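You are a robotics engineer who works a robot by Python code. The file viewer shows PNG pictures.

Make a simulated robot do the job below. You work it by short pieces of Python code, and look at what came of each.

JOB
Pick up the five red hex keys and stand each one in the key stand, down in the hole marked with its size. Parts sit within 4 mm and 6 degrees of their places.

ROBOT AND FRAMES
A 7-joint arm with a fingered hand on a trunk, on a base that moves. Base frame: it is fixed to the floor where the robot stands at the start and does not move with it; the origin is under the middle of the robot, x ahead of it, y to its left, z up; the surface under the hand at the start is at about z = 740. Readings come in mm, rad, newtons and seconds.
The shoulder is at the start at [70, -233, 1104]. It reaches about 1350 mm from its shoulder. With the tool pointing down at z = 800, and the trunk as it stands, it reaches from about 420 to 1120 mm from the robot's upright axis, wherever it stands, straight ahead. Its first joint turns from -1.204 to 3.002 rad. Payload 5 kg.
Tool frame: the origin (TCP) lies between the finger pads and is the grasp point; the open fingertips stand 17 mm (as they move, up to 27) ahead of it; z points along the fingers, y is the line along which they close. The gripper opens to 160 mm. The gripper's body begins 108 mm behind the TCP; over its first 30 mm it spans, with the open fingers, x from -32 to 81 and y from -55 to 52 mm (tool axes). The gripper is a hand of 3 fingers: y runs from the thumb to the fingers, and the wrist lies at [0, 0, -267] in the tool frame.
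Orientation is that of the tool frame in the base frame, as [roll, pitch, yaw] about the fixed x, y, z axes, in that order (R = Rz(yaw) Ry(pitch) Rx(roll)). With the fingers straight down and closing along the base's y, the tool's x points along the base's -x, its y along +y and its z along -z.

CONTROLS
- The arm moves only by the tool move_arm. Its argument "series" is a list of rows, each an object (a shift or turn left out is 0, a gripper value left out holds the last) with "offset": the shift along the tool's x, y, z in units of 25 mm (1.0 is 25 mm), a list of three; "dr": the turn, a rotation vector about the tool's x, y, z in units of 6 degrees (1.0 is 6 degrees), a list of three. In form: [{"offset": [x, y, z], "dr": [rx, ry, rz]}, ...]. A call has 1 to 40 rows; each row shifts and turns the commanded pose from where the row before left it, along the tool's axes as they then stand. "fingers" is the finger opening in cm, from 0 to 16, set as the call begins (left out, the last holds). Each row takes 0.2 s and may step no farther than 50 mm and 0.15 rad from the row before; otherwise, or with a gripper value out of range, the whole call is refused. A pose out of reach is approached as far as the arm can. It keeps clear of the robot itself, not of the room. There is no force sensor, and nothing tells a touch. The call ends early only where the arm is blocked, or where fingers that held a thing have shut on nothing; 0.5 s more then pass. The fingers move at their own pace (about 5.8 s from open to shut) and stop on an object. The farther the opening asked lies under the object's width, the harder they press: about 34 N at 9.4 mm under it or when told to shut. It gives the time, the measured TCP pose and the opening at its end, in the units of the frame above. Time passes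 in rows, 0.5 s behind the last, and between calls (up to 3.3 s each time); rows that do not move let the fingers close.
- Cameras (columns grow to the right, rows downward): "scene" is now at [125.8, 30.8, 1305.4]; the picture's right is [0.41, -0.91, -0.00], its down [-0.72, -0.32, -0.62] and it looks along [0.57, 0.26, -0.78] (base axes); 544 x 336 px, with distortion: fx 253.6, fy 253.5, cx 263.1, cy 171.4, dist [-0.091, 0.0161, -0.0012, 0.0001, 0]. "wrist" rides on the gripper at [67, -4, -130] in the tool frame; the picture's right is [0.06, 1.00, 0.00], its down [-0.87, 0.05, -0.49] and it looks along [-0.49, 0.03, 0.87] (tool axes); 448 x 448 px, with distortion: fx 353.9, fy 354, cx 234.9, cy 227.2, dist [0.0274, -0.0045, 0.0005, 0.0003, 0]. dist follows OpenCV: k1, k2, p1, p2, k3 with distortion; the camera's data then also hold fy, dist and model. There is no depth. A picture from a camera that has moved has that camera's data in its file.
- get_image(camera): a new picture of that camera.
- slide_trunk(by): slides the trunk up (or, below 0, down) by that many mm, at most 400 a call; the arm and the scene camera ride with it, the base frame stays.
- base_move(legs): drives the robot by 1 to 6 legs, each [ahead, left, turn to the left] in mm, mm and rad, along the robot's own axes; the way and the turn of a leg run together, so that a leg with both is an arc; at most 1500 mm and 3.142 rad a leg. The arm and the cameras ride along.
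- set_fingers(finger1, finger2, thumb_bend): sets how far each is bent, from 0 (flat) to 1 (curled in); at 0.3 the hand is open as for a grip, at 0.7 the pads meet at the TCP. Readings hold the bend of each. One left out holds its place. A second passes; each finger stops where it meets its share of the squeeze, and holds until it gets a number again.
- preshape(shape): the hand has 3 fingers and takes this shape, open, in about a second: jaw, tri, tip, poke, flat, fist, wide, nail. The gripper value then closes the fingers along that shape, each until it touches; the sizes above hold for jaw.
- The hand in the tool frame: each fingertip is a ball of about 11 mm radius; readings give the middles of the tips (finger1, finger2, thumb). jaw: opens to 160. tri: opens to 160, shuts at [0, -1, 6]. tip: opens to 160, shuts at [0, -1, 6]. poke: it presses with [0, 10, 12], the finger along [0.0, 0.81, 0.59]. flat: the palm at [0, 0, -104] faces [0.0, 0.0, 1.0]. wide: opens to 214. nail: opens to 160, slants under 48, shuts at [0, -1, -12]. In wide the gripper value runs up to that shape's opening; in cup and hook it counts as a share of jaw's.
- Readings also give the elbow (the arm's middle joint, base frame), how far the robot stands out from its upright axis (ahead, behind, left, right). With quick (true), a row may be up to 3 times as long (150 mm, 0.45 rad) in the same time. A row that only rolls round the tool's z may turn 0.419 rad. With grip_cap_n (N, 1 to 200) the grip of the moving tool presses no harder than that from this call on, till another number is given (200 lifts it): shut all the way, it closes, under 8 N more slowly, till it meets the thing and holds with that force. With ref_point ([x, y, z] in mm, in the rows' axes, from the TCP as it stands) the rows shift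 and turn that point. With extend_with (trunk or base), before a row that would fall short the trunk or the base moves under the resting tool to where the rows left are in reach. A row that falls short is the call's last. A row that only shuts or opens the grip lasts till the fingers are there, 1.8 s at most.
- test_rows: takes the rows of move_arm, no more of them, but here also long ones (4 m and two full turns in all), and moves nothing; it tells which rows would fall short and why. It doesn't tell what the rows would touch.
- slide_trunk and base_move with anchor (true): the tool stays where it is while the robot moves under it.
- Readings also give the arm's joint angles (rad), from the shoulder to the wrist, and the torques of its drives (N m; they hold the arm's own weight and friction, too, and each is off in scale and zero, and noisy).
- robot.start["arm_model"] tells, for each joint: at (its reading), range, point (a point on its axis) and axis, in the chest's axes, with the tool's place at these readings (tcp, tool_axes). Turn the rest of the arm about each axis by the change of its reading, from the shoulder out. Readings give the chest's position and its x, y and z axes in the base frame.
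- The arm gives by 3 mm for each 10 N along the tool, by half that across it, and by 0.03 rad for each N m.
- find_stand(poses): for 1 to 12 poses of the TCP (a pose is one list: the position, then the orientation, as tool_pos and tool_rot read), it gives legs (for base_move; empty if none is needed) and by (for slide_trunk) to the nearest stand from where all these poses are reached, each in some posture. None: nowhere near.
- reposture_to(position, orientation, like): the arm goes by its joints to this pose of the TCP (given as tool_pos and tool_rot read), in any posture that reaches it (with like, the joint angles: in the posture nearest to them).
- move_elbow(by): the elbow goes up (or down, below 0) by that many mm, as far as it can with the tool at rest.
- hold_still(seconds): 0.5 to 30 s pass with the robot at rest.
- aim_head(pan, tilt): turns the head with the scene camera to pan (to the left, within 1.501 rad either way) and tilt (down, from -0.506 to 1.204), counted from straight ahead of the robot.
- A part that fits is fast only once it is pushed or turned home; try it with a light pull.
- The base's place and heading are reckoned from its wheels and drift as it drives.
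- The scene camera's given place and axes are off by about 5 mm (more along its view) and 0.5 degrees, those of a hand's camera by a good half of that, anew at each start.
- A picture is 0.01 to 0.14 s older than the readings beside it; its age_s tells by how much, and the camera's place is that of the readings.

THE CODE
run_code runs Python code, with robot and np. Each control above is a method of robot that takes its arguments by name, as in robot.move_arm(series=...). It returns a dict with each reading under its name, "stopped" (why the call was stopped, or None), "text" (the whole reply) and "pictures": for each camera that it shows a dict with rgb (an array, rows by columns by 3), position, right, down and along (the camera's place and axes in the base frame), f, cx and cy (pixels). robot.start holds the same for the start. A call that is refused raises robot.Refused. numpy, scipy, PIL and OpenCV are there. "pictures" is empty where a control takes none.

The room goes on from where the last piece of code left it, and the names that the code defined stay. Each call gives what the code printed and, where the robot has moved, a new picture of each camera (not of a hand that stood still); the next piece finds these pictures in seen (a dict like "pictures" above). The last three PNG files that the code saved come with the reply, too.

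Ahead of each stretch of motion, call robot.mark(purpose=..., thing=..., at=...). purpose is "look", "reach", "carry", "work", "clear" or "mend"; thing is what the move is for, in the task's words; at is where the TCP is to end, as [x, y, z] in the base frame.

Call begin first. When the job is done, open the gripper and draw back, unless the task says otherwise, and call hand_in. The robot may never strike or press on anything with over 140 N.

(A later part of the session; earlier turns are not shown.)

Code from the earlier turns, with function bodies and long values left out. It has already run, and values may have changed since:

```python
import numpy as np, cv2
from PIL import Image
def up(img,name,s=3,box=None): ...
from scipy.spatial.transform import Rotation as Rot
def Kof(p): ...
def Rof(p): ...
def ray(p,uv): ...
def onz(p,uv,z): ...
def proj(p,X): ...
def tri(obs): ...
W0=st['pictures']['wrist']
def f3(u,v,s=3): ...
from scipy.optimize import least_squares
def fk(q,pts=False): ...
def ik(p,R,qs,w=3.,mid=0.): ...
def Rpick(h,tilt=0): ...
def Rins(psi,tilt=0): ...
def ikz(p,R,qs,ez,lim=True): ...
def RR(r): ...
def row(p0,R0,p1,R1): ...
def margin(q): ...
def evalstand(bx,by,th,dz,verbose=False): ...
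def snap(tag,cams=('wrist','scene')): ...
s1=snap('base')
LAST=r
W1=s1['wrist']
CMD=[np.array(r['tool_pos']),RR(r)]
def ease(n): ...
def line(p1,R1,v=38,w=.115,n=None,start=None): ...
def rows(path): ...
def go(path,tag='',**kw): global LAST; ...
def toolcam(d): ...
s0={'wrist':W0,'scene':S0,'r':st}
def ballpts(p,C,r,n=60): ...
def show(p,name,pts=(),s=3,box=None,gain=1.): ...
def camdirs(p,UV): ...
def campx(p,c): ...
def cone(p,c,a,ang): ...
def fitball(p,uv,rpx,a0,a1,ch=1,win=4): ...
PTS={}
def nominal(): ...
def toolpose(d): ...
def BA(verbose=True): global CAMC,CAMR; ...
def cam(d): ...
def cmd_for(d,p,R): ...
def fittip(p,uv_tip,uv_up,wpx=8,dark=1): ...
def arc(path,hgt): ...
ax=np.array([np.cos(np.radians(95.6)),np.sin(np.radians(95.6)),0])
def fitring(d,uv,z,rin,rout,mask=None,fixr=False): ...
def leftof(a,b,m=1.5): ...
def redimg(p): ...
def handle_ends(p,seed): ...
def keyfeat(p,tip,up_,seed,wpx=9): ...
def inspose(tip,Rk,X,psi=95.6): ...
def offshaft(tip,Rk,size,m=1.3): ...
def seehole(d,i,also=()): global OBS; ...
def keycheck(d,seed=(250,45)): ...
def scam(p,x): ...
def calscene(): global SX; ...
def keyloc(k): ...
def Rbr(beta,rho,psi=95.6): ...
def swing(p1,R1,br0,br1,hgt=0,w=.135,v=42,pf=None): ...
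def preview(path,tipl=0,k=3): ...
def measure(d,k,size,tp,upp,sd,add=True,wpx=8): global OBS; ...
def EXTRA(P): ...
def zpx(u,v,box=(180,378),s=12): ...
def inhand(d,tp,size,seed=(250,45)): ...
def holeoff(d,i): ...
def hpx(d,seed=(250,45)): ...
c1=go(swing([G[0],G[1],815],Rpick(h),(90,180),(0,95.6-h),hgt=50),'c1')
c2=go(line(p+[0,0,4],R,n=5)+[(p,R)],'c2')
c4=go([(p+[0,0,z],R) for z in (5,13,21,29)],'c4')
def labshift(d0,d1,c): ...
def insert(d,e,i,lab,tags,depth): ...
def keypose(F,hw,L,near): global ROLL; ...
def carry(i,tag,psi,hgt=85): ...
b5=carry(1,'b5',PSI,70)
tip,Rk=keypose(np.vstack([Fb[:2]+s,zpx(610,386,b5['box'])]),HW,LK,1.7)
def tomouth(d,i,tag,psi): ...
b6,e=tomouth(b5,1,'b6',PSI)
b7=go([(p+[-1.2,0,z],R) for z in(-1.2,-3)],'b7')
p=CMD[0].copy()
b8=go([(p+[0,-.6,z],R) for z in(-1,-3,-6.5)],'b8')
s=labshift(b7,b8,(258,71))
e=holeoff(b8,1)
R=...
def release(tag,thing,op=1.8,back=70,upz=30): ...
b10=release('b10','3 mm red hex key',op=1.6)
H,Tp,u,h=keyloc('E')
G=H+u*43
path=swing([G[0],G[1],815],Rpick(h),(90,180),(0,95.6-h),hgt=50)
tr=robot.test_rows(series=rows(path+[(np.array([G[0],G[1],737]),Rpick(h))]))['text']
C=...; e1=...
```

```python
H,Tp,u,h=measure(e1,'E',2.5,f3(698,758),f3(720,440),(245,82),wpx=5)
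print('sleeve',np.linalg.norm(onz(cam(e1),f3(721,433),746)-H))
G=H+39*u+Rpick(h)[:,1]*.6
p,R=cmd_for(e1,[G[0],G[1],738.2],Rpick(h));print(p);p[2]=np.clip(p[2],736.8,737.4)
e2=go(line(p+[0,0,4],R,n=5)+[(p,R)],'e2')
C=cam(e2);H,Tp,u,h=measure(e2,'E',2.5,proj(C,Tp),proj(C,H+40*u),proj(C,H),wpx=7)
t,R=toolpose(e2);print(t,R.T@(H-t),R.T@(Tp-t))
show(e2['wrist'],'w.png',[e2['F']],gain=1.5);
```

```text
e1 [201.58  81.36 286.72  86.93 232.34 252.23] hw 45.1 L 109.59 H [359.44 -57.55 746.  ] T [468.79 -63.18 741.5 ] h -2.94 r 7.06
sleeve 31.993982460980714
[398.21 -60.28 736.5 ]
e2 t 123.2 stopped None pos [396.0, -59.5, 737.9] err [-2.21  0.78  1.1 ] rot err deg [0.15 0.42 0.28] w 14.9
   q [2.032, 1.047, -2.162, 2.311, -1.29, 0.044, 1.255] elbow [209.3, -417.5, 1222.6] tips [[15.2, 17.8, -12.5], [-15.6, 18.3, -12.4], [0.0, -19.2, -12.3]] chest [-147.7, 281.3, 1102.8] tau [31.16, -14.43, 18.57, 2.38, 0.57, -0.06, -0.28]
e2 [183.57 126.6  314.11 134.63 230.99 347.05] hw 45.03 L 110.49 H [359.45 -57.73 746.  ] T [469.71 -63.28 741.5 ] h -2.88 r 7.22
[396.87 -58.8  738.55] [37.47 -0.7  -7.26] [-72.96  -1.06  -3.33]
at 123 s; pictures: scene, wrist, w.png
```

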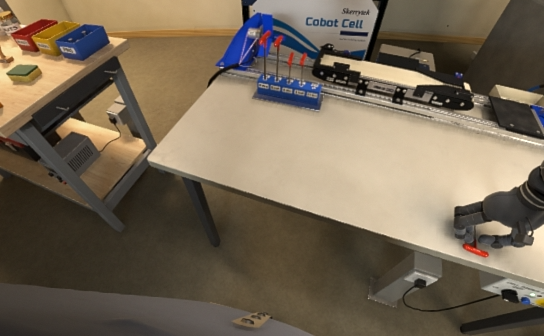

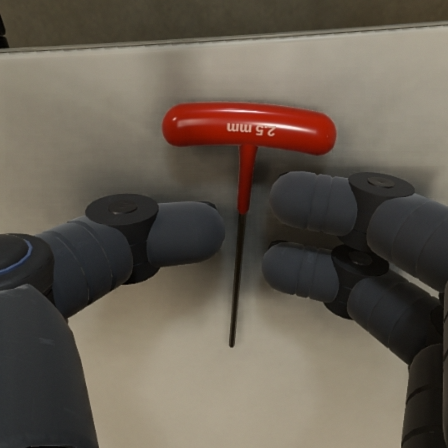

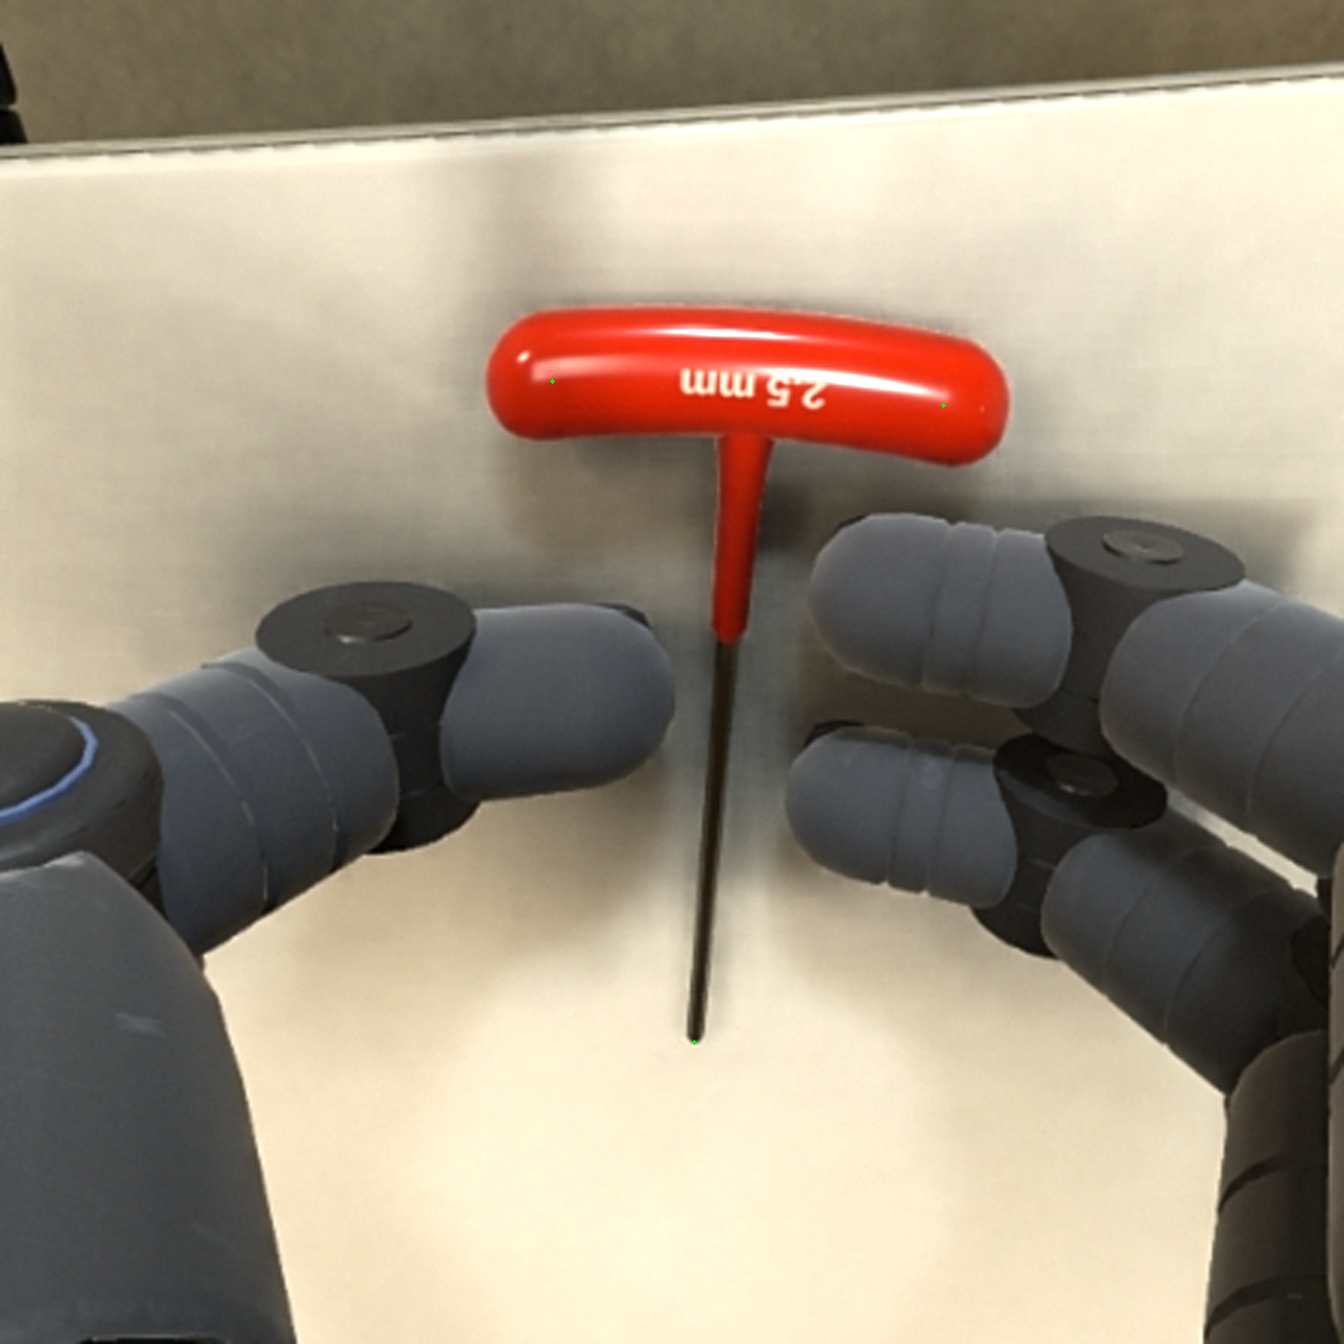

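```python
HW,LK=45.1,110.1
p=CMD[0].copy();R=CMD[1].copy()
e3=go([(p,R)],'e3',fingers=0,grip_cap_n=8)
if e3['r']['grip_width']<2:
    robot.mark(purpose='carry',thing='2.5 mm red hex key',at=[731,476,838])
    e4=go([(p+[0,0,z],R) for z in (5,13,21,29)],'e4')
    Image.fromarray(np.hstack([show(x['wrist'],None,gain=1.5,box=(110,0,410,448),s=3) for x in(e3,e4)])).save('w.png')
    for d in(e2,e3,e4): tip,Rk=keypose(keyfeat(d['wrist'],e2['F'][2],(235,300),(250,125),9)[0],HW,LK,1.25)
```

```text
e3 t 124.5 stopped None pos [396.2, -59.6, 737.6] err [-2.01  0.68  0.8 ] rot err deg [0.27 0.3  0.28] w 0.0
   q [2.032, 1.047, -2.162, 2.311, -1.288, 0.042, 1.255] elbow [204.3, -418.1, 1221.2] tips [[15.2, 9.1, -12.4], [-14.2, 9.8, -13.6], [0.0, -10.6, -14.2]] chest [-147.6, 281.3, 1102.7] tau [30.92, -16.81, 18.81, 2.1, 0.36, -0.25, -0.35]
e4 t 125.8 stopped None pos [397.2, -59.2, 765.8] err [-1.01  1.08  0.  ] rot err deg [0.27 0.3  0.28] w 0.0
   q [2.07, 1.056, -2.133, 2.321, -1.326, 0.093, 1.26] elbow [198.7, -420.9, 1230.5] tips [[14.0, 8.6, -11.4], [-14.7, 8.1, -11.7], [0.0, -10.6, -14.2]] chest [-147.7, 281.3, 1102.8] tau [30.93, -17.35, 18.89, 0.92, 0.39, -0.25, -0.36]
tip [-72.56  -1.07  -2.38] rot deg [0.38 2.47 0.21] handle [37.43 -0.66 -7.13] at x=0 [ 0.   -0.8  -5.51]
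tip [-71.84   1.88  -1.49] rot deg [ 7.72  3.72 -2.41] handle [37.93 -2.74 -8.63] at x=0 [ 0.   -1.14 -6.17]
tip [-72.4    1.62  -4.94] rot deg [-8.76 -0.74 -2.41] handle [37.59 -3.01 -3.52] at x=0 [ 0.   -1.43 -4.01]
at 126 s; pictures: scene, wrist, w.png
```

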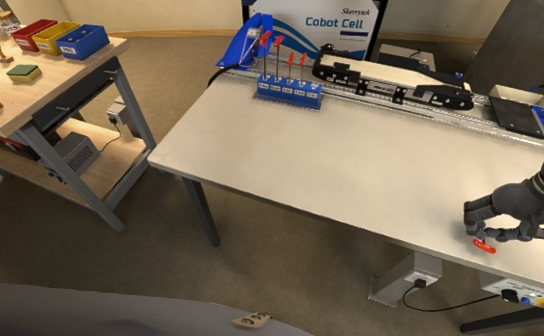

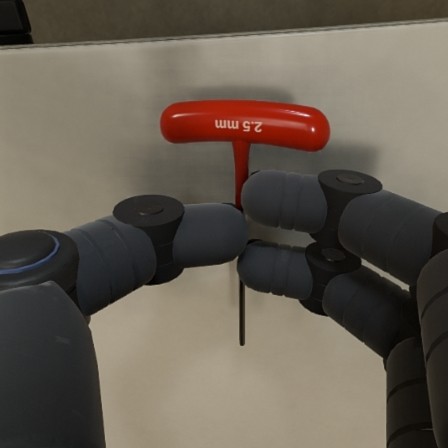

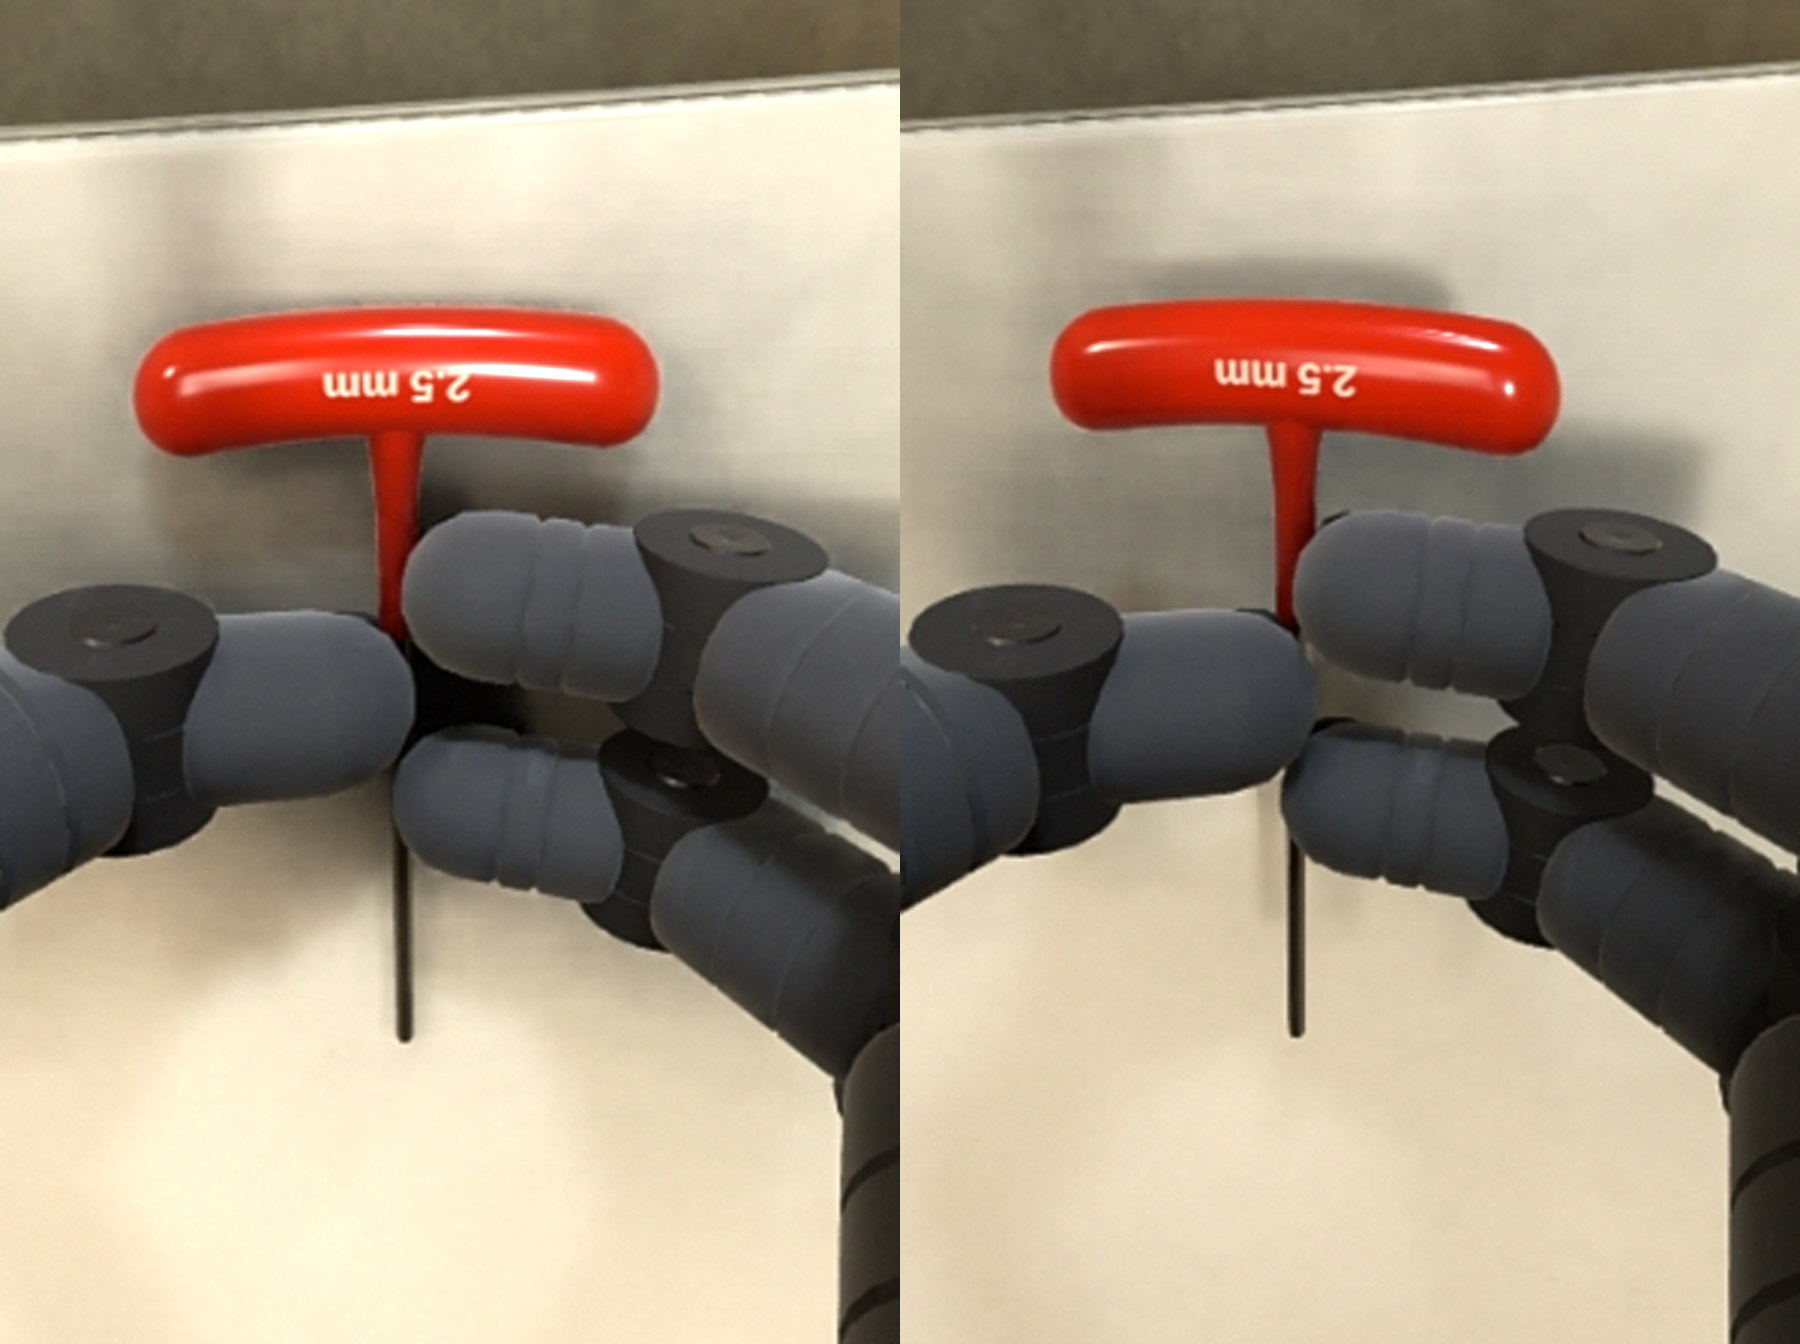

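```python
keypose(keyfeat(e4['wrist'],(242,345),(241.5,295),(245,125),6)[0],HW,LK,1.3)
Fe=keyfeat(seen['wrist'],(242,345),(241.5,295),(245,125),6)[0];tip,Rk=keypose(Fe,HW,LK,1.3)
PSI=95.6
e5=carry(0,'e5',PSI,75)
```

```text
tip [-71.83   4.26  -1.65] rot deg [-12.79   1.75  -3.96] handle [37.96 -3.35 -5.01] at x=0 [ 0.   -0.72 -3.85]
tip [-71.82   4.26  -1.65] rot deg [-12.84   1.75  -3.97] handle [37.96 -3.36 -5.01] at x=0 [ 0.   -0.73 -3.85]
[404. -50. 772.] tip [476. -56. 776.] cam [320. -47. 903.] [ 2.06  1.06 -2.13  2.3  -1.3   0.11  1.27] 0.0 el [ 197. -420. 1231.] wr [ 405.  -57. 1039.]
[435.  -1. 805.] tip [505. -17. 806.] cam [354.  -5. 938.] [ 2.06  1.04 -2.06  2.23 -1.22  0.23  1.4 ] 0.0 el [ 206. -413. 1236.] wr [ 439.  -46. 1068.]
[472.  59. 842.] tip [539.  33. 835.] cam [397.  45. 977.] [ 2.03  1.01 -1.99  2.15 -1.11  0.35  1.58] 0.0 el [ 221. -403. 1236.] wr [ 480.  -30. 1093.]
[509. 118. 872.] tip [570.  84. 855.] cam [ 443.   93. 1010.] [ 1.97  0.97 -1.92  2.07 -0.98  0.44  1.77] 0.0 el [ 243. -390. 1227.] wr [ 520.  -12. 1104.]
[546. 178. 895.] tip [600. 140. 866.] cam [ 490.  138. 1034.] [ 1.88  0.93 -1.84  1.98 -0.85  0.51  1.97] 0.0 el [ 270. -374. 1208.] wr [ 561.   10. 1101.]
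[583. 238. 909.] tip [627. 200. 867.] cam [ 540.  181. 1047.] [ 1.77  0.88 -1.76  1.9  -0.71  0.55  2.17] 0.0 el [ 301. -354. 1176.] wr [ 601.   37. 1084.]
[620. 297. 914.] tip [654. 263. 860.] cam [ 591.  223. 1047.] [ 1.65  0.81 -1.68  1.8  -0.57  0.58  2.36] 0.0 el [ 334. -326. 1133.] wr [ 641.   70. 1052.]
[657. 357. 911.] tip [679. 330. 848.] cam [ 644.  264. 1035.] [ 1.51  0.72 -1.59  1.69 -0.45  0.61  2.53] 0.0 el [ 365. -288. 1078.] wr [ 680.  109. 1008.]
[694. 416. 902.] tip [703. 399. 833.] cam [ 697.  306. 1011.] [ 1.38  0.61 -1.5   1.55 -0.35  0.66  2.67] 0.0 el [ 392. -237. 1015.] wr [719. 156. 956.]
[725. 466. 893.] tip [723. 458. 821.] cam [741. 342. 985.] [ 1.27  0.5  -1.42  1.41 -0.29  0.72  2.78] 0.0 el [ 409. -182.  960.] wr [751. 201. 908.]
[732. 476. 891.] tip [727. 469. 819.] cam [750. 350. 979.] [ 1.25  0.48 -1.4   1.38 -0.28  0.74  2.8 ] 0.0 el [ 412. -170.  950.] wr [758. 211. 899.]
lowest tip near stand 818.8 max x 731.1970057716561
every row is in reach
fingertips at the last pose, as now bent (base frame): [[741.0, 467.0, 856.0], [739.0, 466.0, 826.0], [721.0, 463.0, 842.0]]
e5 t 130.3 stopped None pos [730.1, 475.1, 893.6] err [-1.43 -0.9   2.94] rot err deg [ 0.21  0.19 -0.01] w 0.0
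   q [1.243, 0.48, -1.367, 1.405, -0.311, 0.719, 2.784] elbow [411.0, -171.2, 943.9] tips [[14.0, 8.6, -11.4], [-15.2, 9.1, -11.6], [0.0, -10.2, -12.9]] chest [-145.2, 282.6, 1103.6] tau [55.98, 4.38, 24.29, 5.87, 2.55, 0.58, -0.23]
(180, 313, 280, 383)
at 130 s; pictures: scene, wrist, w.png
```

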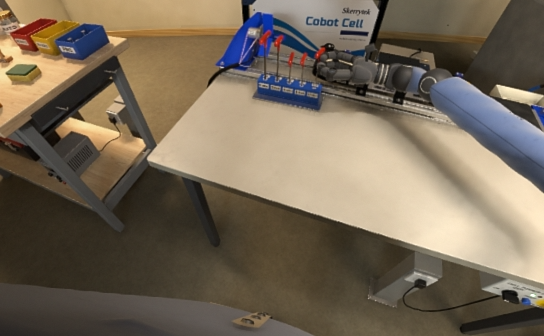

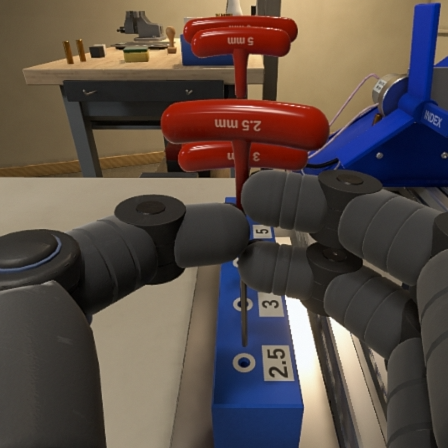

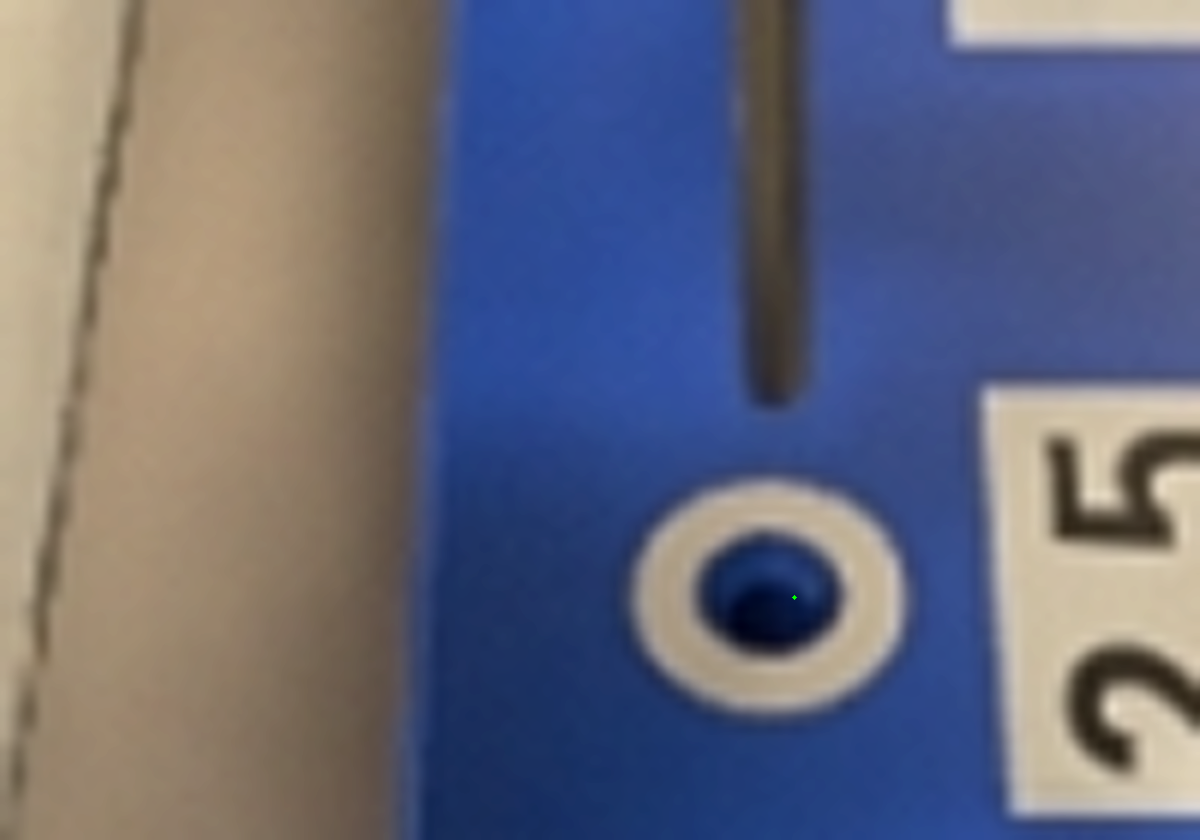

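```python
s=labshift(e4,e5,(238,125))
q=redimg(e5['wrist']);ea=fitball(q,Fe[0]+s,20,130,275,win=3);eb=fitball(q,Fe[1]+s,21,-85,60,win=3);print(Fe[:2]+s,ea[0],eb[0])
tip,Rk=keypose(np.vstack([Fe[:2]+s,zpx(777,410,e5['box'])]),HW,LK,1.35)
e5['box']=(195,313,295,383)
e6,e=tomouth(e5,0,'e6',PSI)
```

```text
label shift [-0.75 -0.75] 0.92
[[179.65 123.05]
 [306.32 129.88]] [180.59 122.24] [304.09 130.32]
tip [-71.05   5.53  -3.06] rot deg [-16.06   1.85  -4.92] handle [38.59 -3.91 -6.61] at x=0 [ 0.   -0.59 -5.36]
ring [243.67 361.97] [729.98 473.19   3.23   6.04   0.52] tip - hole [ 0.51 -2.58 16.52] lean deg [-0.76 -0.47]
e6 t 131.5 stopped None pos [731.3, 478.4, 879.2] err [-0.67 -0.76  2.6 ] rot err deg [ 0.23  0.11 -0.01] w 0.0
   q [1.208, 0.464, -1.321, 1.388, -0.375, 0.71, 2.742] elbow [410.2, -161.8, 929.0] tips [[14.0, 8.6, -11.4], [-15.2, 9.1, -11.6], [0.0, -10.2, -12.9]] chest [-145.3, 282.7, 1103.7] tau [54.58, 3.14, 23.05, 7.41, 2.43, 0.84, -0.22]
ring [243.99 348.35] [730.9  472.82   3.25   6.07   0.53] tip - hole [0.1  0.73 1.97] lean deg [-0.08  0.04]
at 131 s; pictures: scene, wrist, w.png, s.png
```

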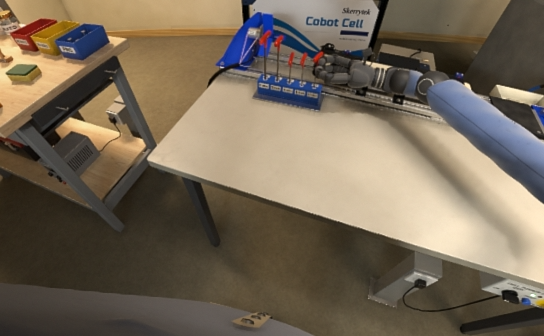

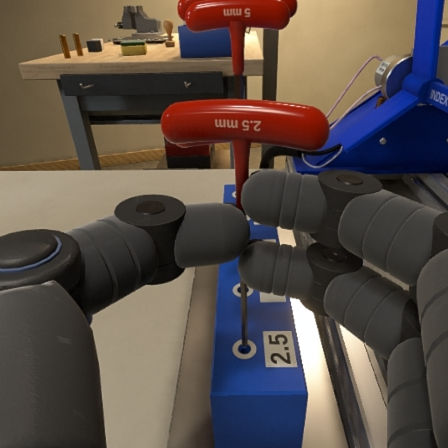

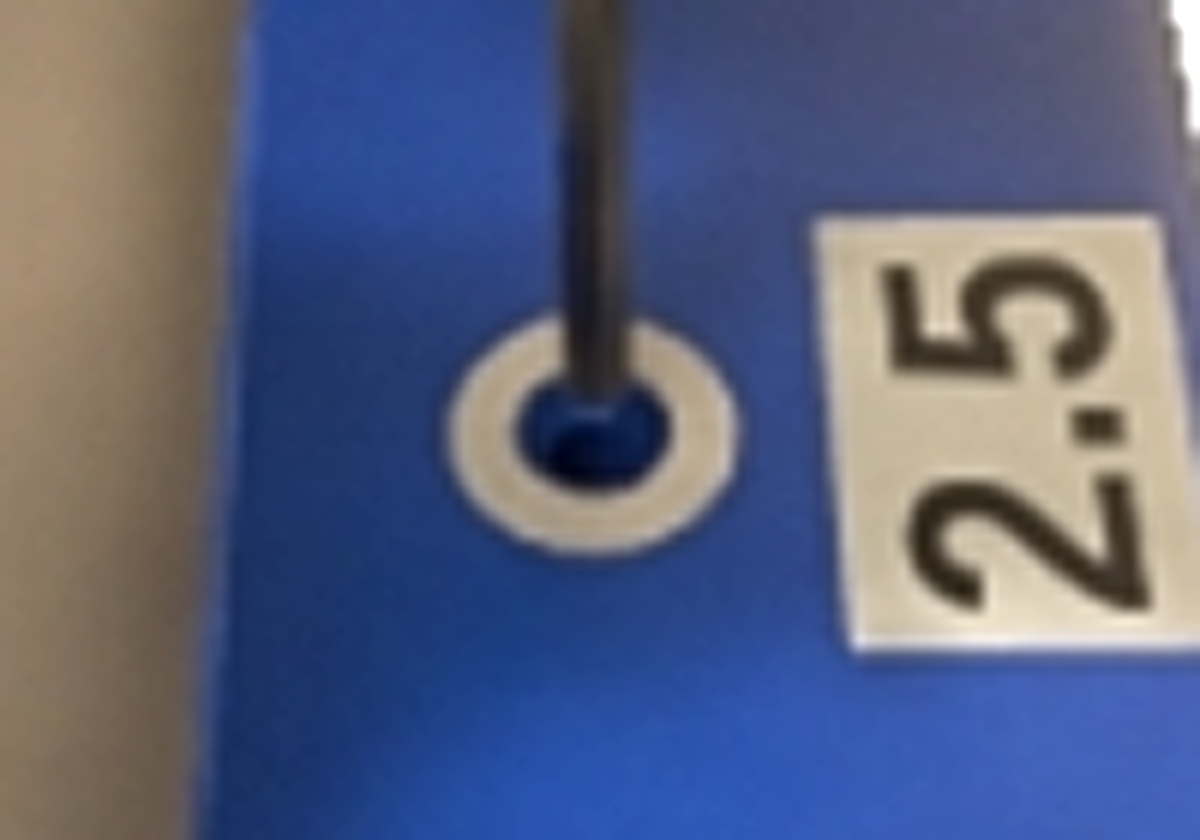

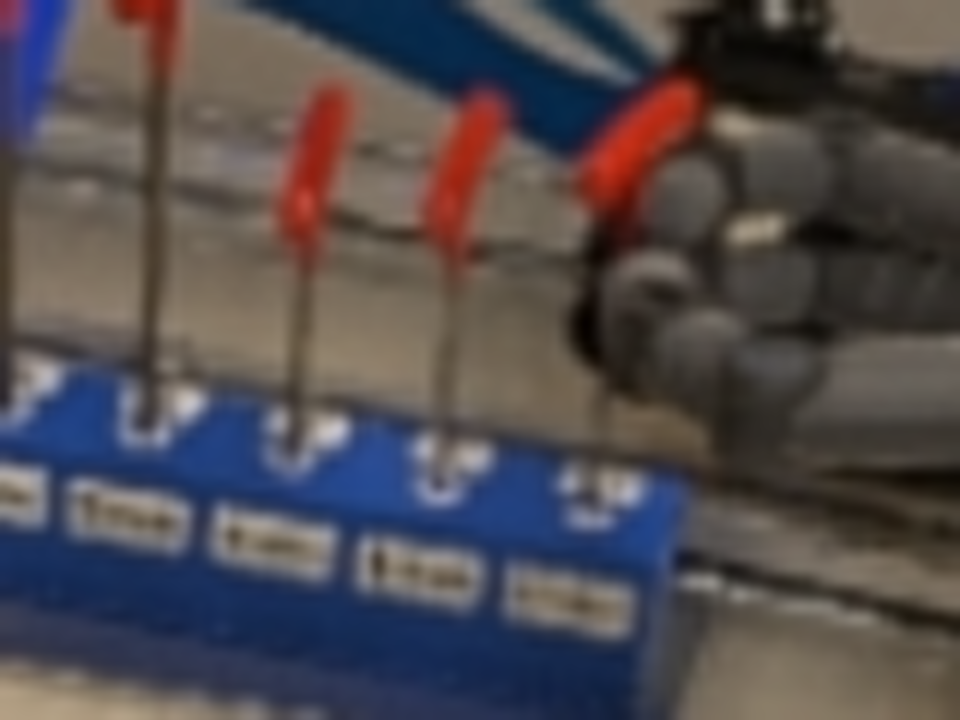

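```python
p=CMD[0].copy();R=CMD[1].copy()
e7=go([(p+[0,-.25,z],R) for z in(-1.5,-4,-7)],'e7');e7['box']=e5['box'];s=labshift(e6,e7,(238,125));e=holeoff(e7,0)
show(e7['wrist'],'w.png',box=e5['box'],s=12,gain=1.3)
if abs(s[1])<1.1 and e[2]<-3.5 and e7['r']['joint torques'][4]>2.1:
    t,R=toolpose(e7)
    e8=go(line(CMD[0]+[-e[0]*.5,-e[1]*.5+.2,837-t[2]],CMD[1],n=7),'e8');labshift(e6,e8,(238,125))
    t,R=toolpose(e8);print('tip - hole',t+R@tip-PTS['H0']);show(e8['wrist'],'k.png',gain=1.3)
```

```text
e7 t 132.6 stopped None pos [731.5, 478.5, 871.1] err [-0.47 -0.41  1.5 ] rot err deg [0.16 0.2  0.11] w 0.0
   q [1.203, 0.463, -1.323, 1.382, -0.374, 0.714, 2.733] elbow [403.4, -163.6, 925.3] tips [[14.0, 8.6, -11.4], [-14.5, 7.5, -12.1], [0.0, -10.2, -12.9]] chest [-145.3, 282.7, 1103.7] tau [55.09, 4.26, 23.61, 6.41, 2.49, 0.56, -0.2]
label shift [ 1.   -0.25] 0.99
ring [243.83 337.9 ] [731.18 472.36   3.26   6.05   0.51] tip - hole [ 0.04  1.12 -6.11] lean deg [-0.03  0.14]
e8 t 134.2 stopped None pos [730.3, 478.5, 837.7] err [-1.65 -0.05  1.9 ] rot err deg [ 0.22  0.04 -0.  ] w 0.0
   q [1.175, 0.45, -1.335, 1.351, -0.372, 0.731, 2.691] elbow [406.1, -157.3, 912.1] tips [[14.0, 8.6, -11.4], [-14.5, 7.5, -12.1], [0.0, -10.2, -12.9]] chest [-145.6, 282.4, 1103.7] tau [52.74, 0.64, 21.64, 6.75, 2.17, 0.06, -0.24]
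label shift [ 1.25 -0.75] 0.99
tip - hole [ -0.47   0.62 -38.88]
at 134 s; pictures: scene, wrist, w.png, k.png
```

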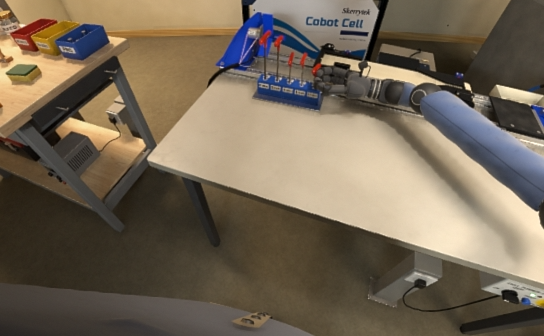

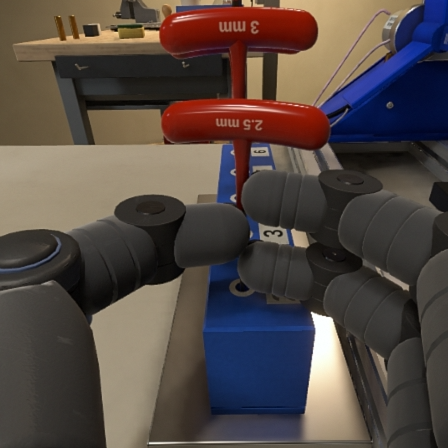

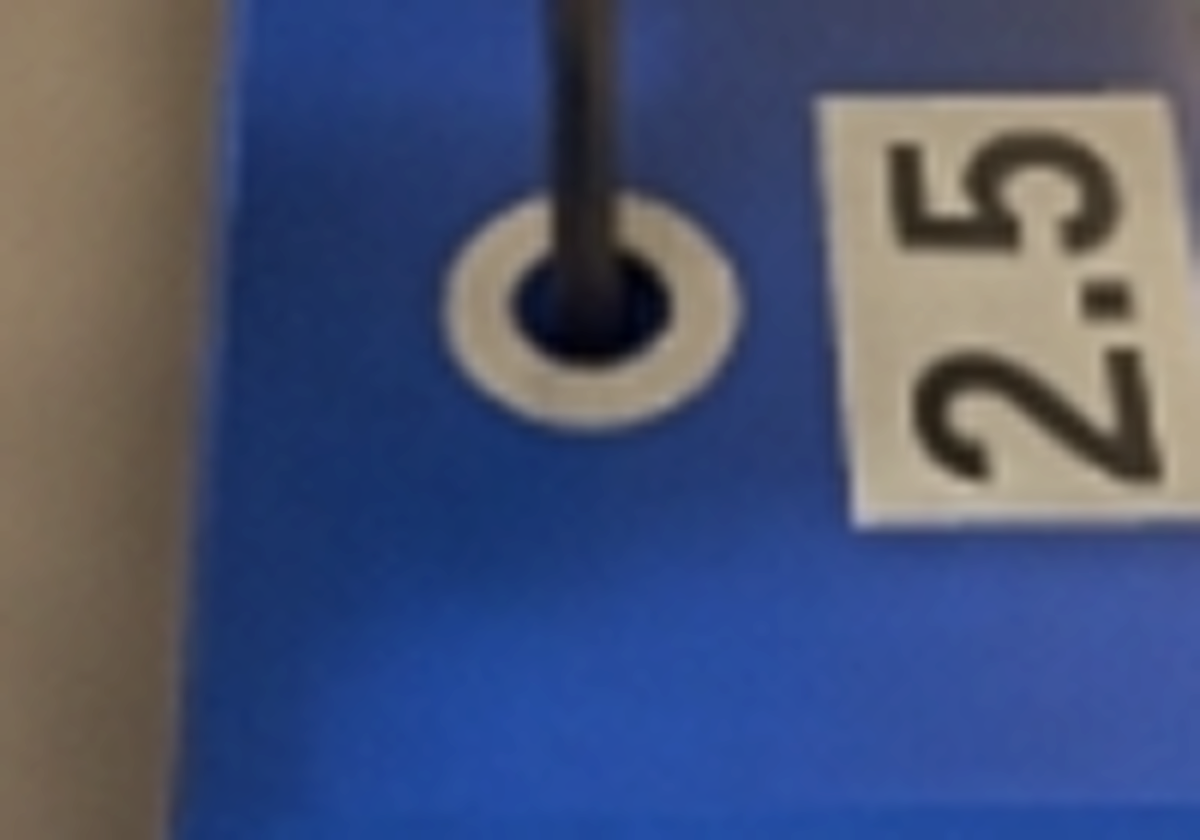

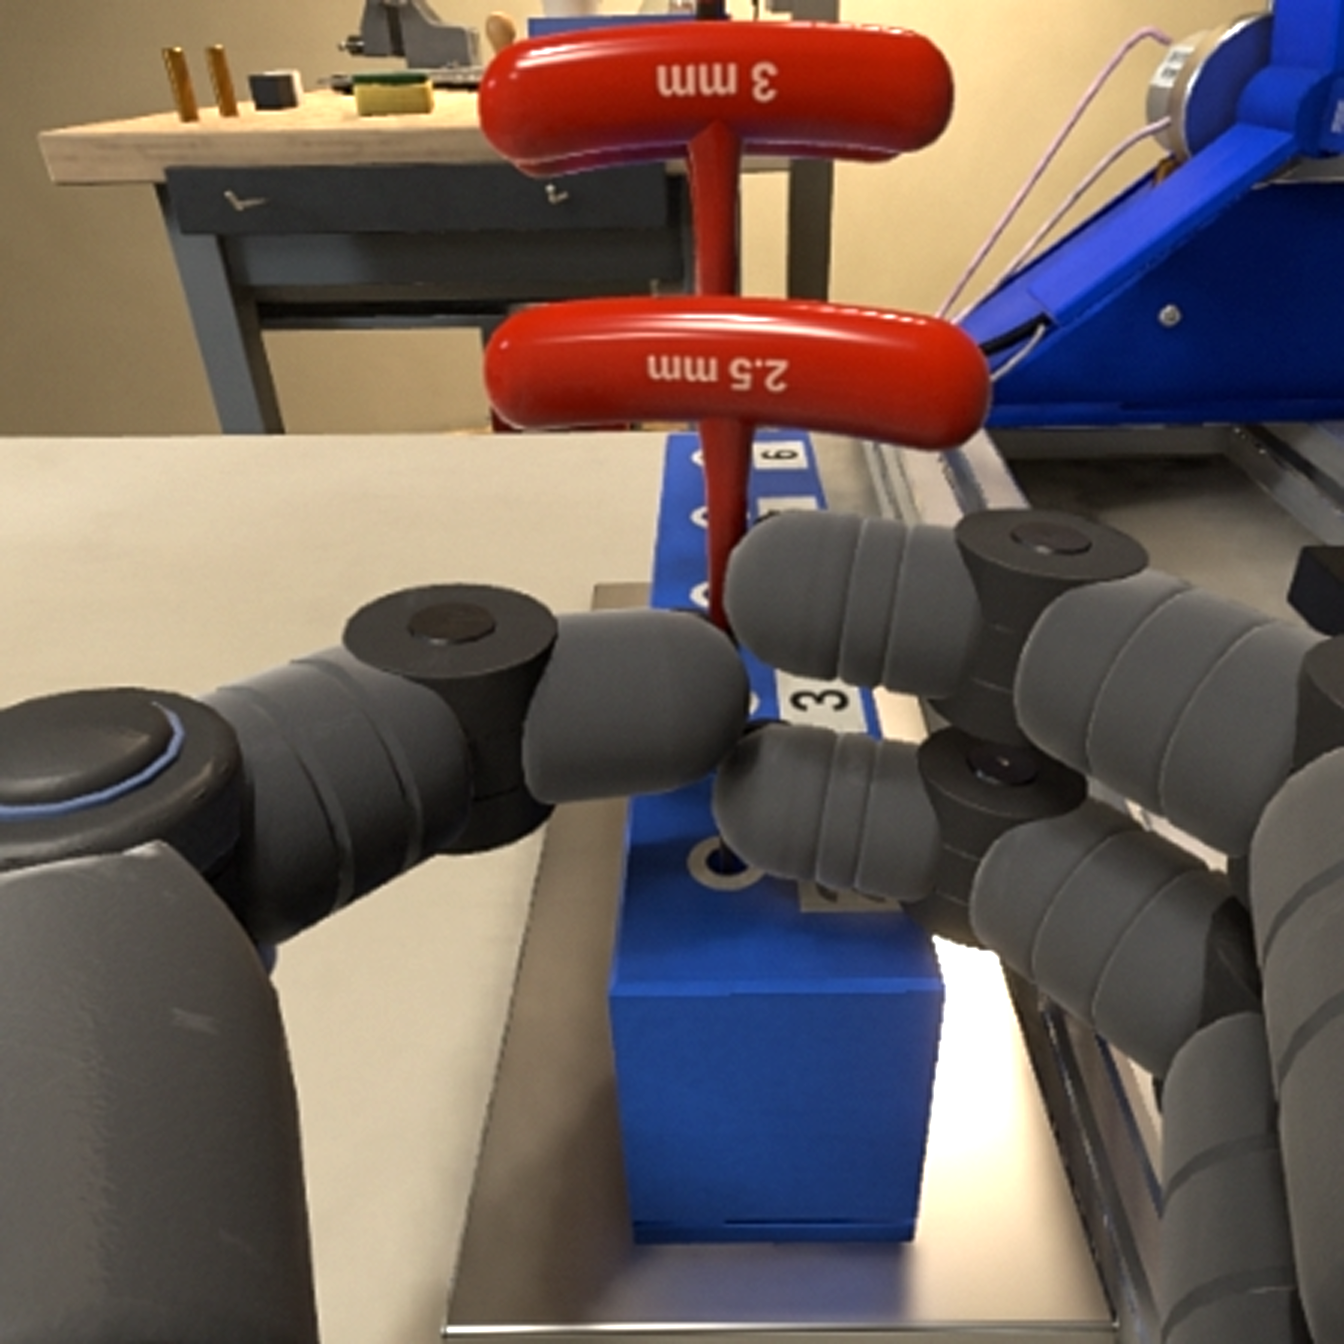

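```python
Xc,err=tri([(W0,f3(1045,1095)),(W1,f3(542,1241))]);print('conveyor side screw',Xc,err)
print(tri([(cam(s1),f3(600,1235)),(cam(e8),f3(1292,590))]))
if Xc[0]>860:
    robot.mark(purpose='clear',thing='2.5 mm red hex key',at=[700,350,930])
    e9=go([(CMD[0].copy(),CMD[1].copy())],'e9',fingers=4.6)
    C=cam(e9);show(e9['wrist'],'w.png',[proj(C,PTS['H0']+[0,0,110.1-53]+np.cross(ax,[0,0,1])*s) for s in(-22.5,22.5)],gain=1.2)
```

```text
conveyor side screw [836.71 475.37 803.98] [0.14, 0.14]
(array([810.57, 508.13, 827.35]), [8.76, 8.76])
at 134 s; pictures: none, as the robot has not moved
```

```python
s0['tag']='s0';C0=cam(s0)
kp=[(PTS['H0'],f3(1078,966)),(PTS['H1'],f3(1163,965)),(PTS['H2'],f3(1249,963)),(PTS['As']-[0,0,1],f3(1282,512)),([530.7,189.8,741],f3(550,533)),([791.4,128.8,742],f3(454,936)),([475.3,50.6,746],f3(235,403)),([652.2,89.3,746],f3(363,741))]
def drift(x):
    Rz=Rot.from_euler('z',x[2]/1000).as_matrix();q=dict(C0);q.update(position=C0['position']+[x[0],x[1],0],**{k:Rz@C0[k] for k in('right','down','along')});return q
o=least_squares(lambda x:(proj(drift(x),[k[0] for k in kp])-[k[1] for k in kp]).ravel(),np.zeros(3));print(o.x,o.fun);C0d=drift(o.x)
for nm,a,b in[('screw3',(1045,1095),(542,1241)),('screw1',(887,1094),(400,1241)),('bracket screw',(773,1032),(308,1181)),('br side screw',(793,1093),(314,1241)),('guide screw',(990,1144),(468,1294)),('guide corner',(812,1122),(317,1264))]:
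    print(nm,*tri([(C0d,f3(*a)),(cam(s1),f3(*b))]))
for nm,a,b in[('bracket screw',(548,1032),(918,1127)),('side screw',(563,1094),(966,1302)),('plate screw',(341,1097),(359,1213))]:
    print(nm,*tri([(C0d,f3(*a)),(cam(c1),f3(*b))]))
print(fk(np.array(LAST['joint angles']),True)[2])
def grid(d,name,box,s=10):
    t,R=toolpose(d);C=scam(d['scene'],SX)
    return show(d['scene'],name,[proj(C,[t+R@[x,y,z] for x in(15,) for y in(0,20,40,60,80,100) for z in(0,-20,-40,-60,-80,-100,-120)])],box=box,s=s,gain=1.5)
grid(c4,'s.png',(380,55,490,155));grid(c2,'k.png',(380,55,490,155));show(e8['scene'],'w.png',box=(290,30,450,130),s=8,gain=1.4);
```

```text
[-4.39  7.69  0.96] [ 0.08  0.25  0.08  0.02 -0.02  0.15 -0.78 -0.55  0.59  0.22 -0.11  0.06  0.21 -0.15 -0.06 -0.13]
screw3 [816.8  470.91 817.54] [0.6, 0.6]
screw1 [822.58 383.55 817.13] [0.48, 0.48]
bracket screw [808.79 319.95 789.04] [0.19, 0.19]
br side screw [824.77 331.13 817.54] [0.43, 0.43]
guide screw [816.41 432.23 851.32] [0.83, 0.83]
guide corner [821.99 339.3  835.67] [1.55, 1.55]
bracket screw [817.89 190.96 788.38] [0.35, 0.35]
side screw [833.27 203.08 816.77] [0.49, 0.49]
plate screw [842.96  79.53 817.44] [0.14, 0.14]
[[ -81.53  141.26 1104.9 ]
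 [ -81.16   53.26 1104.94]
 [  59.14  -19.43 1046.47]
 [ 404.42 -156.12  912.01]
 [ 705.43  144.07  888.4 ]
 [ 752.61  218.14  854.19]
 [ 747.01  272.81  852.16]]
at 134 s; pictures: s.png, k.png, w.png
```

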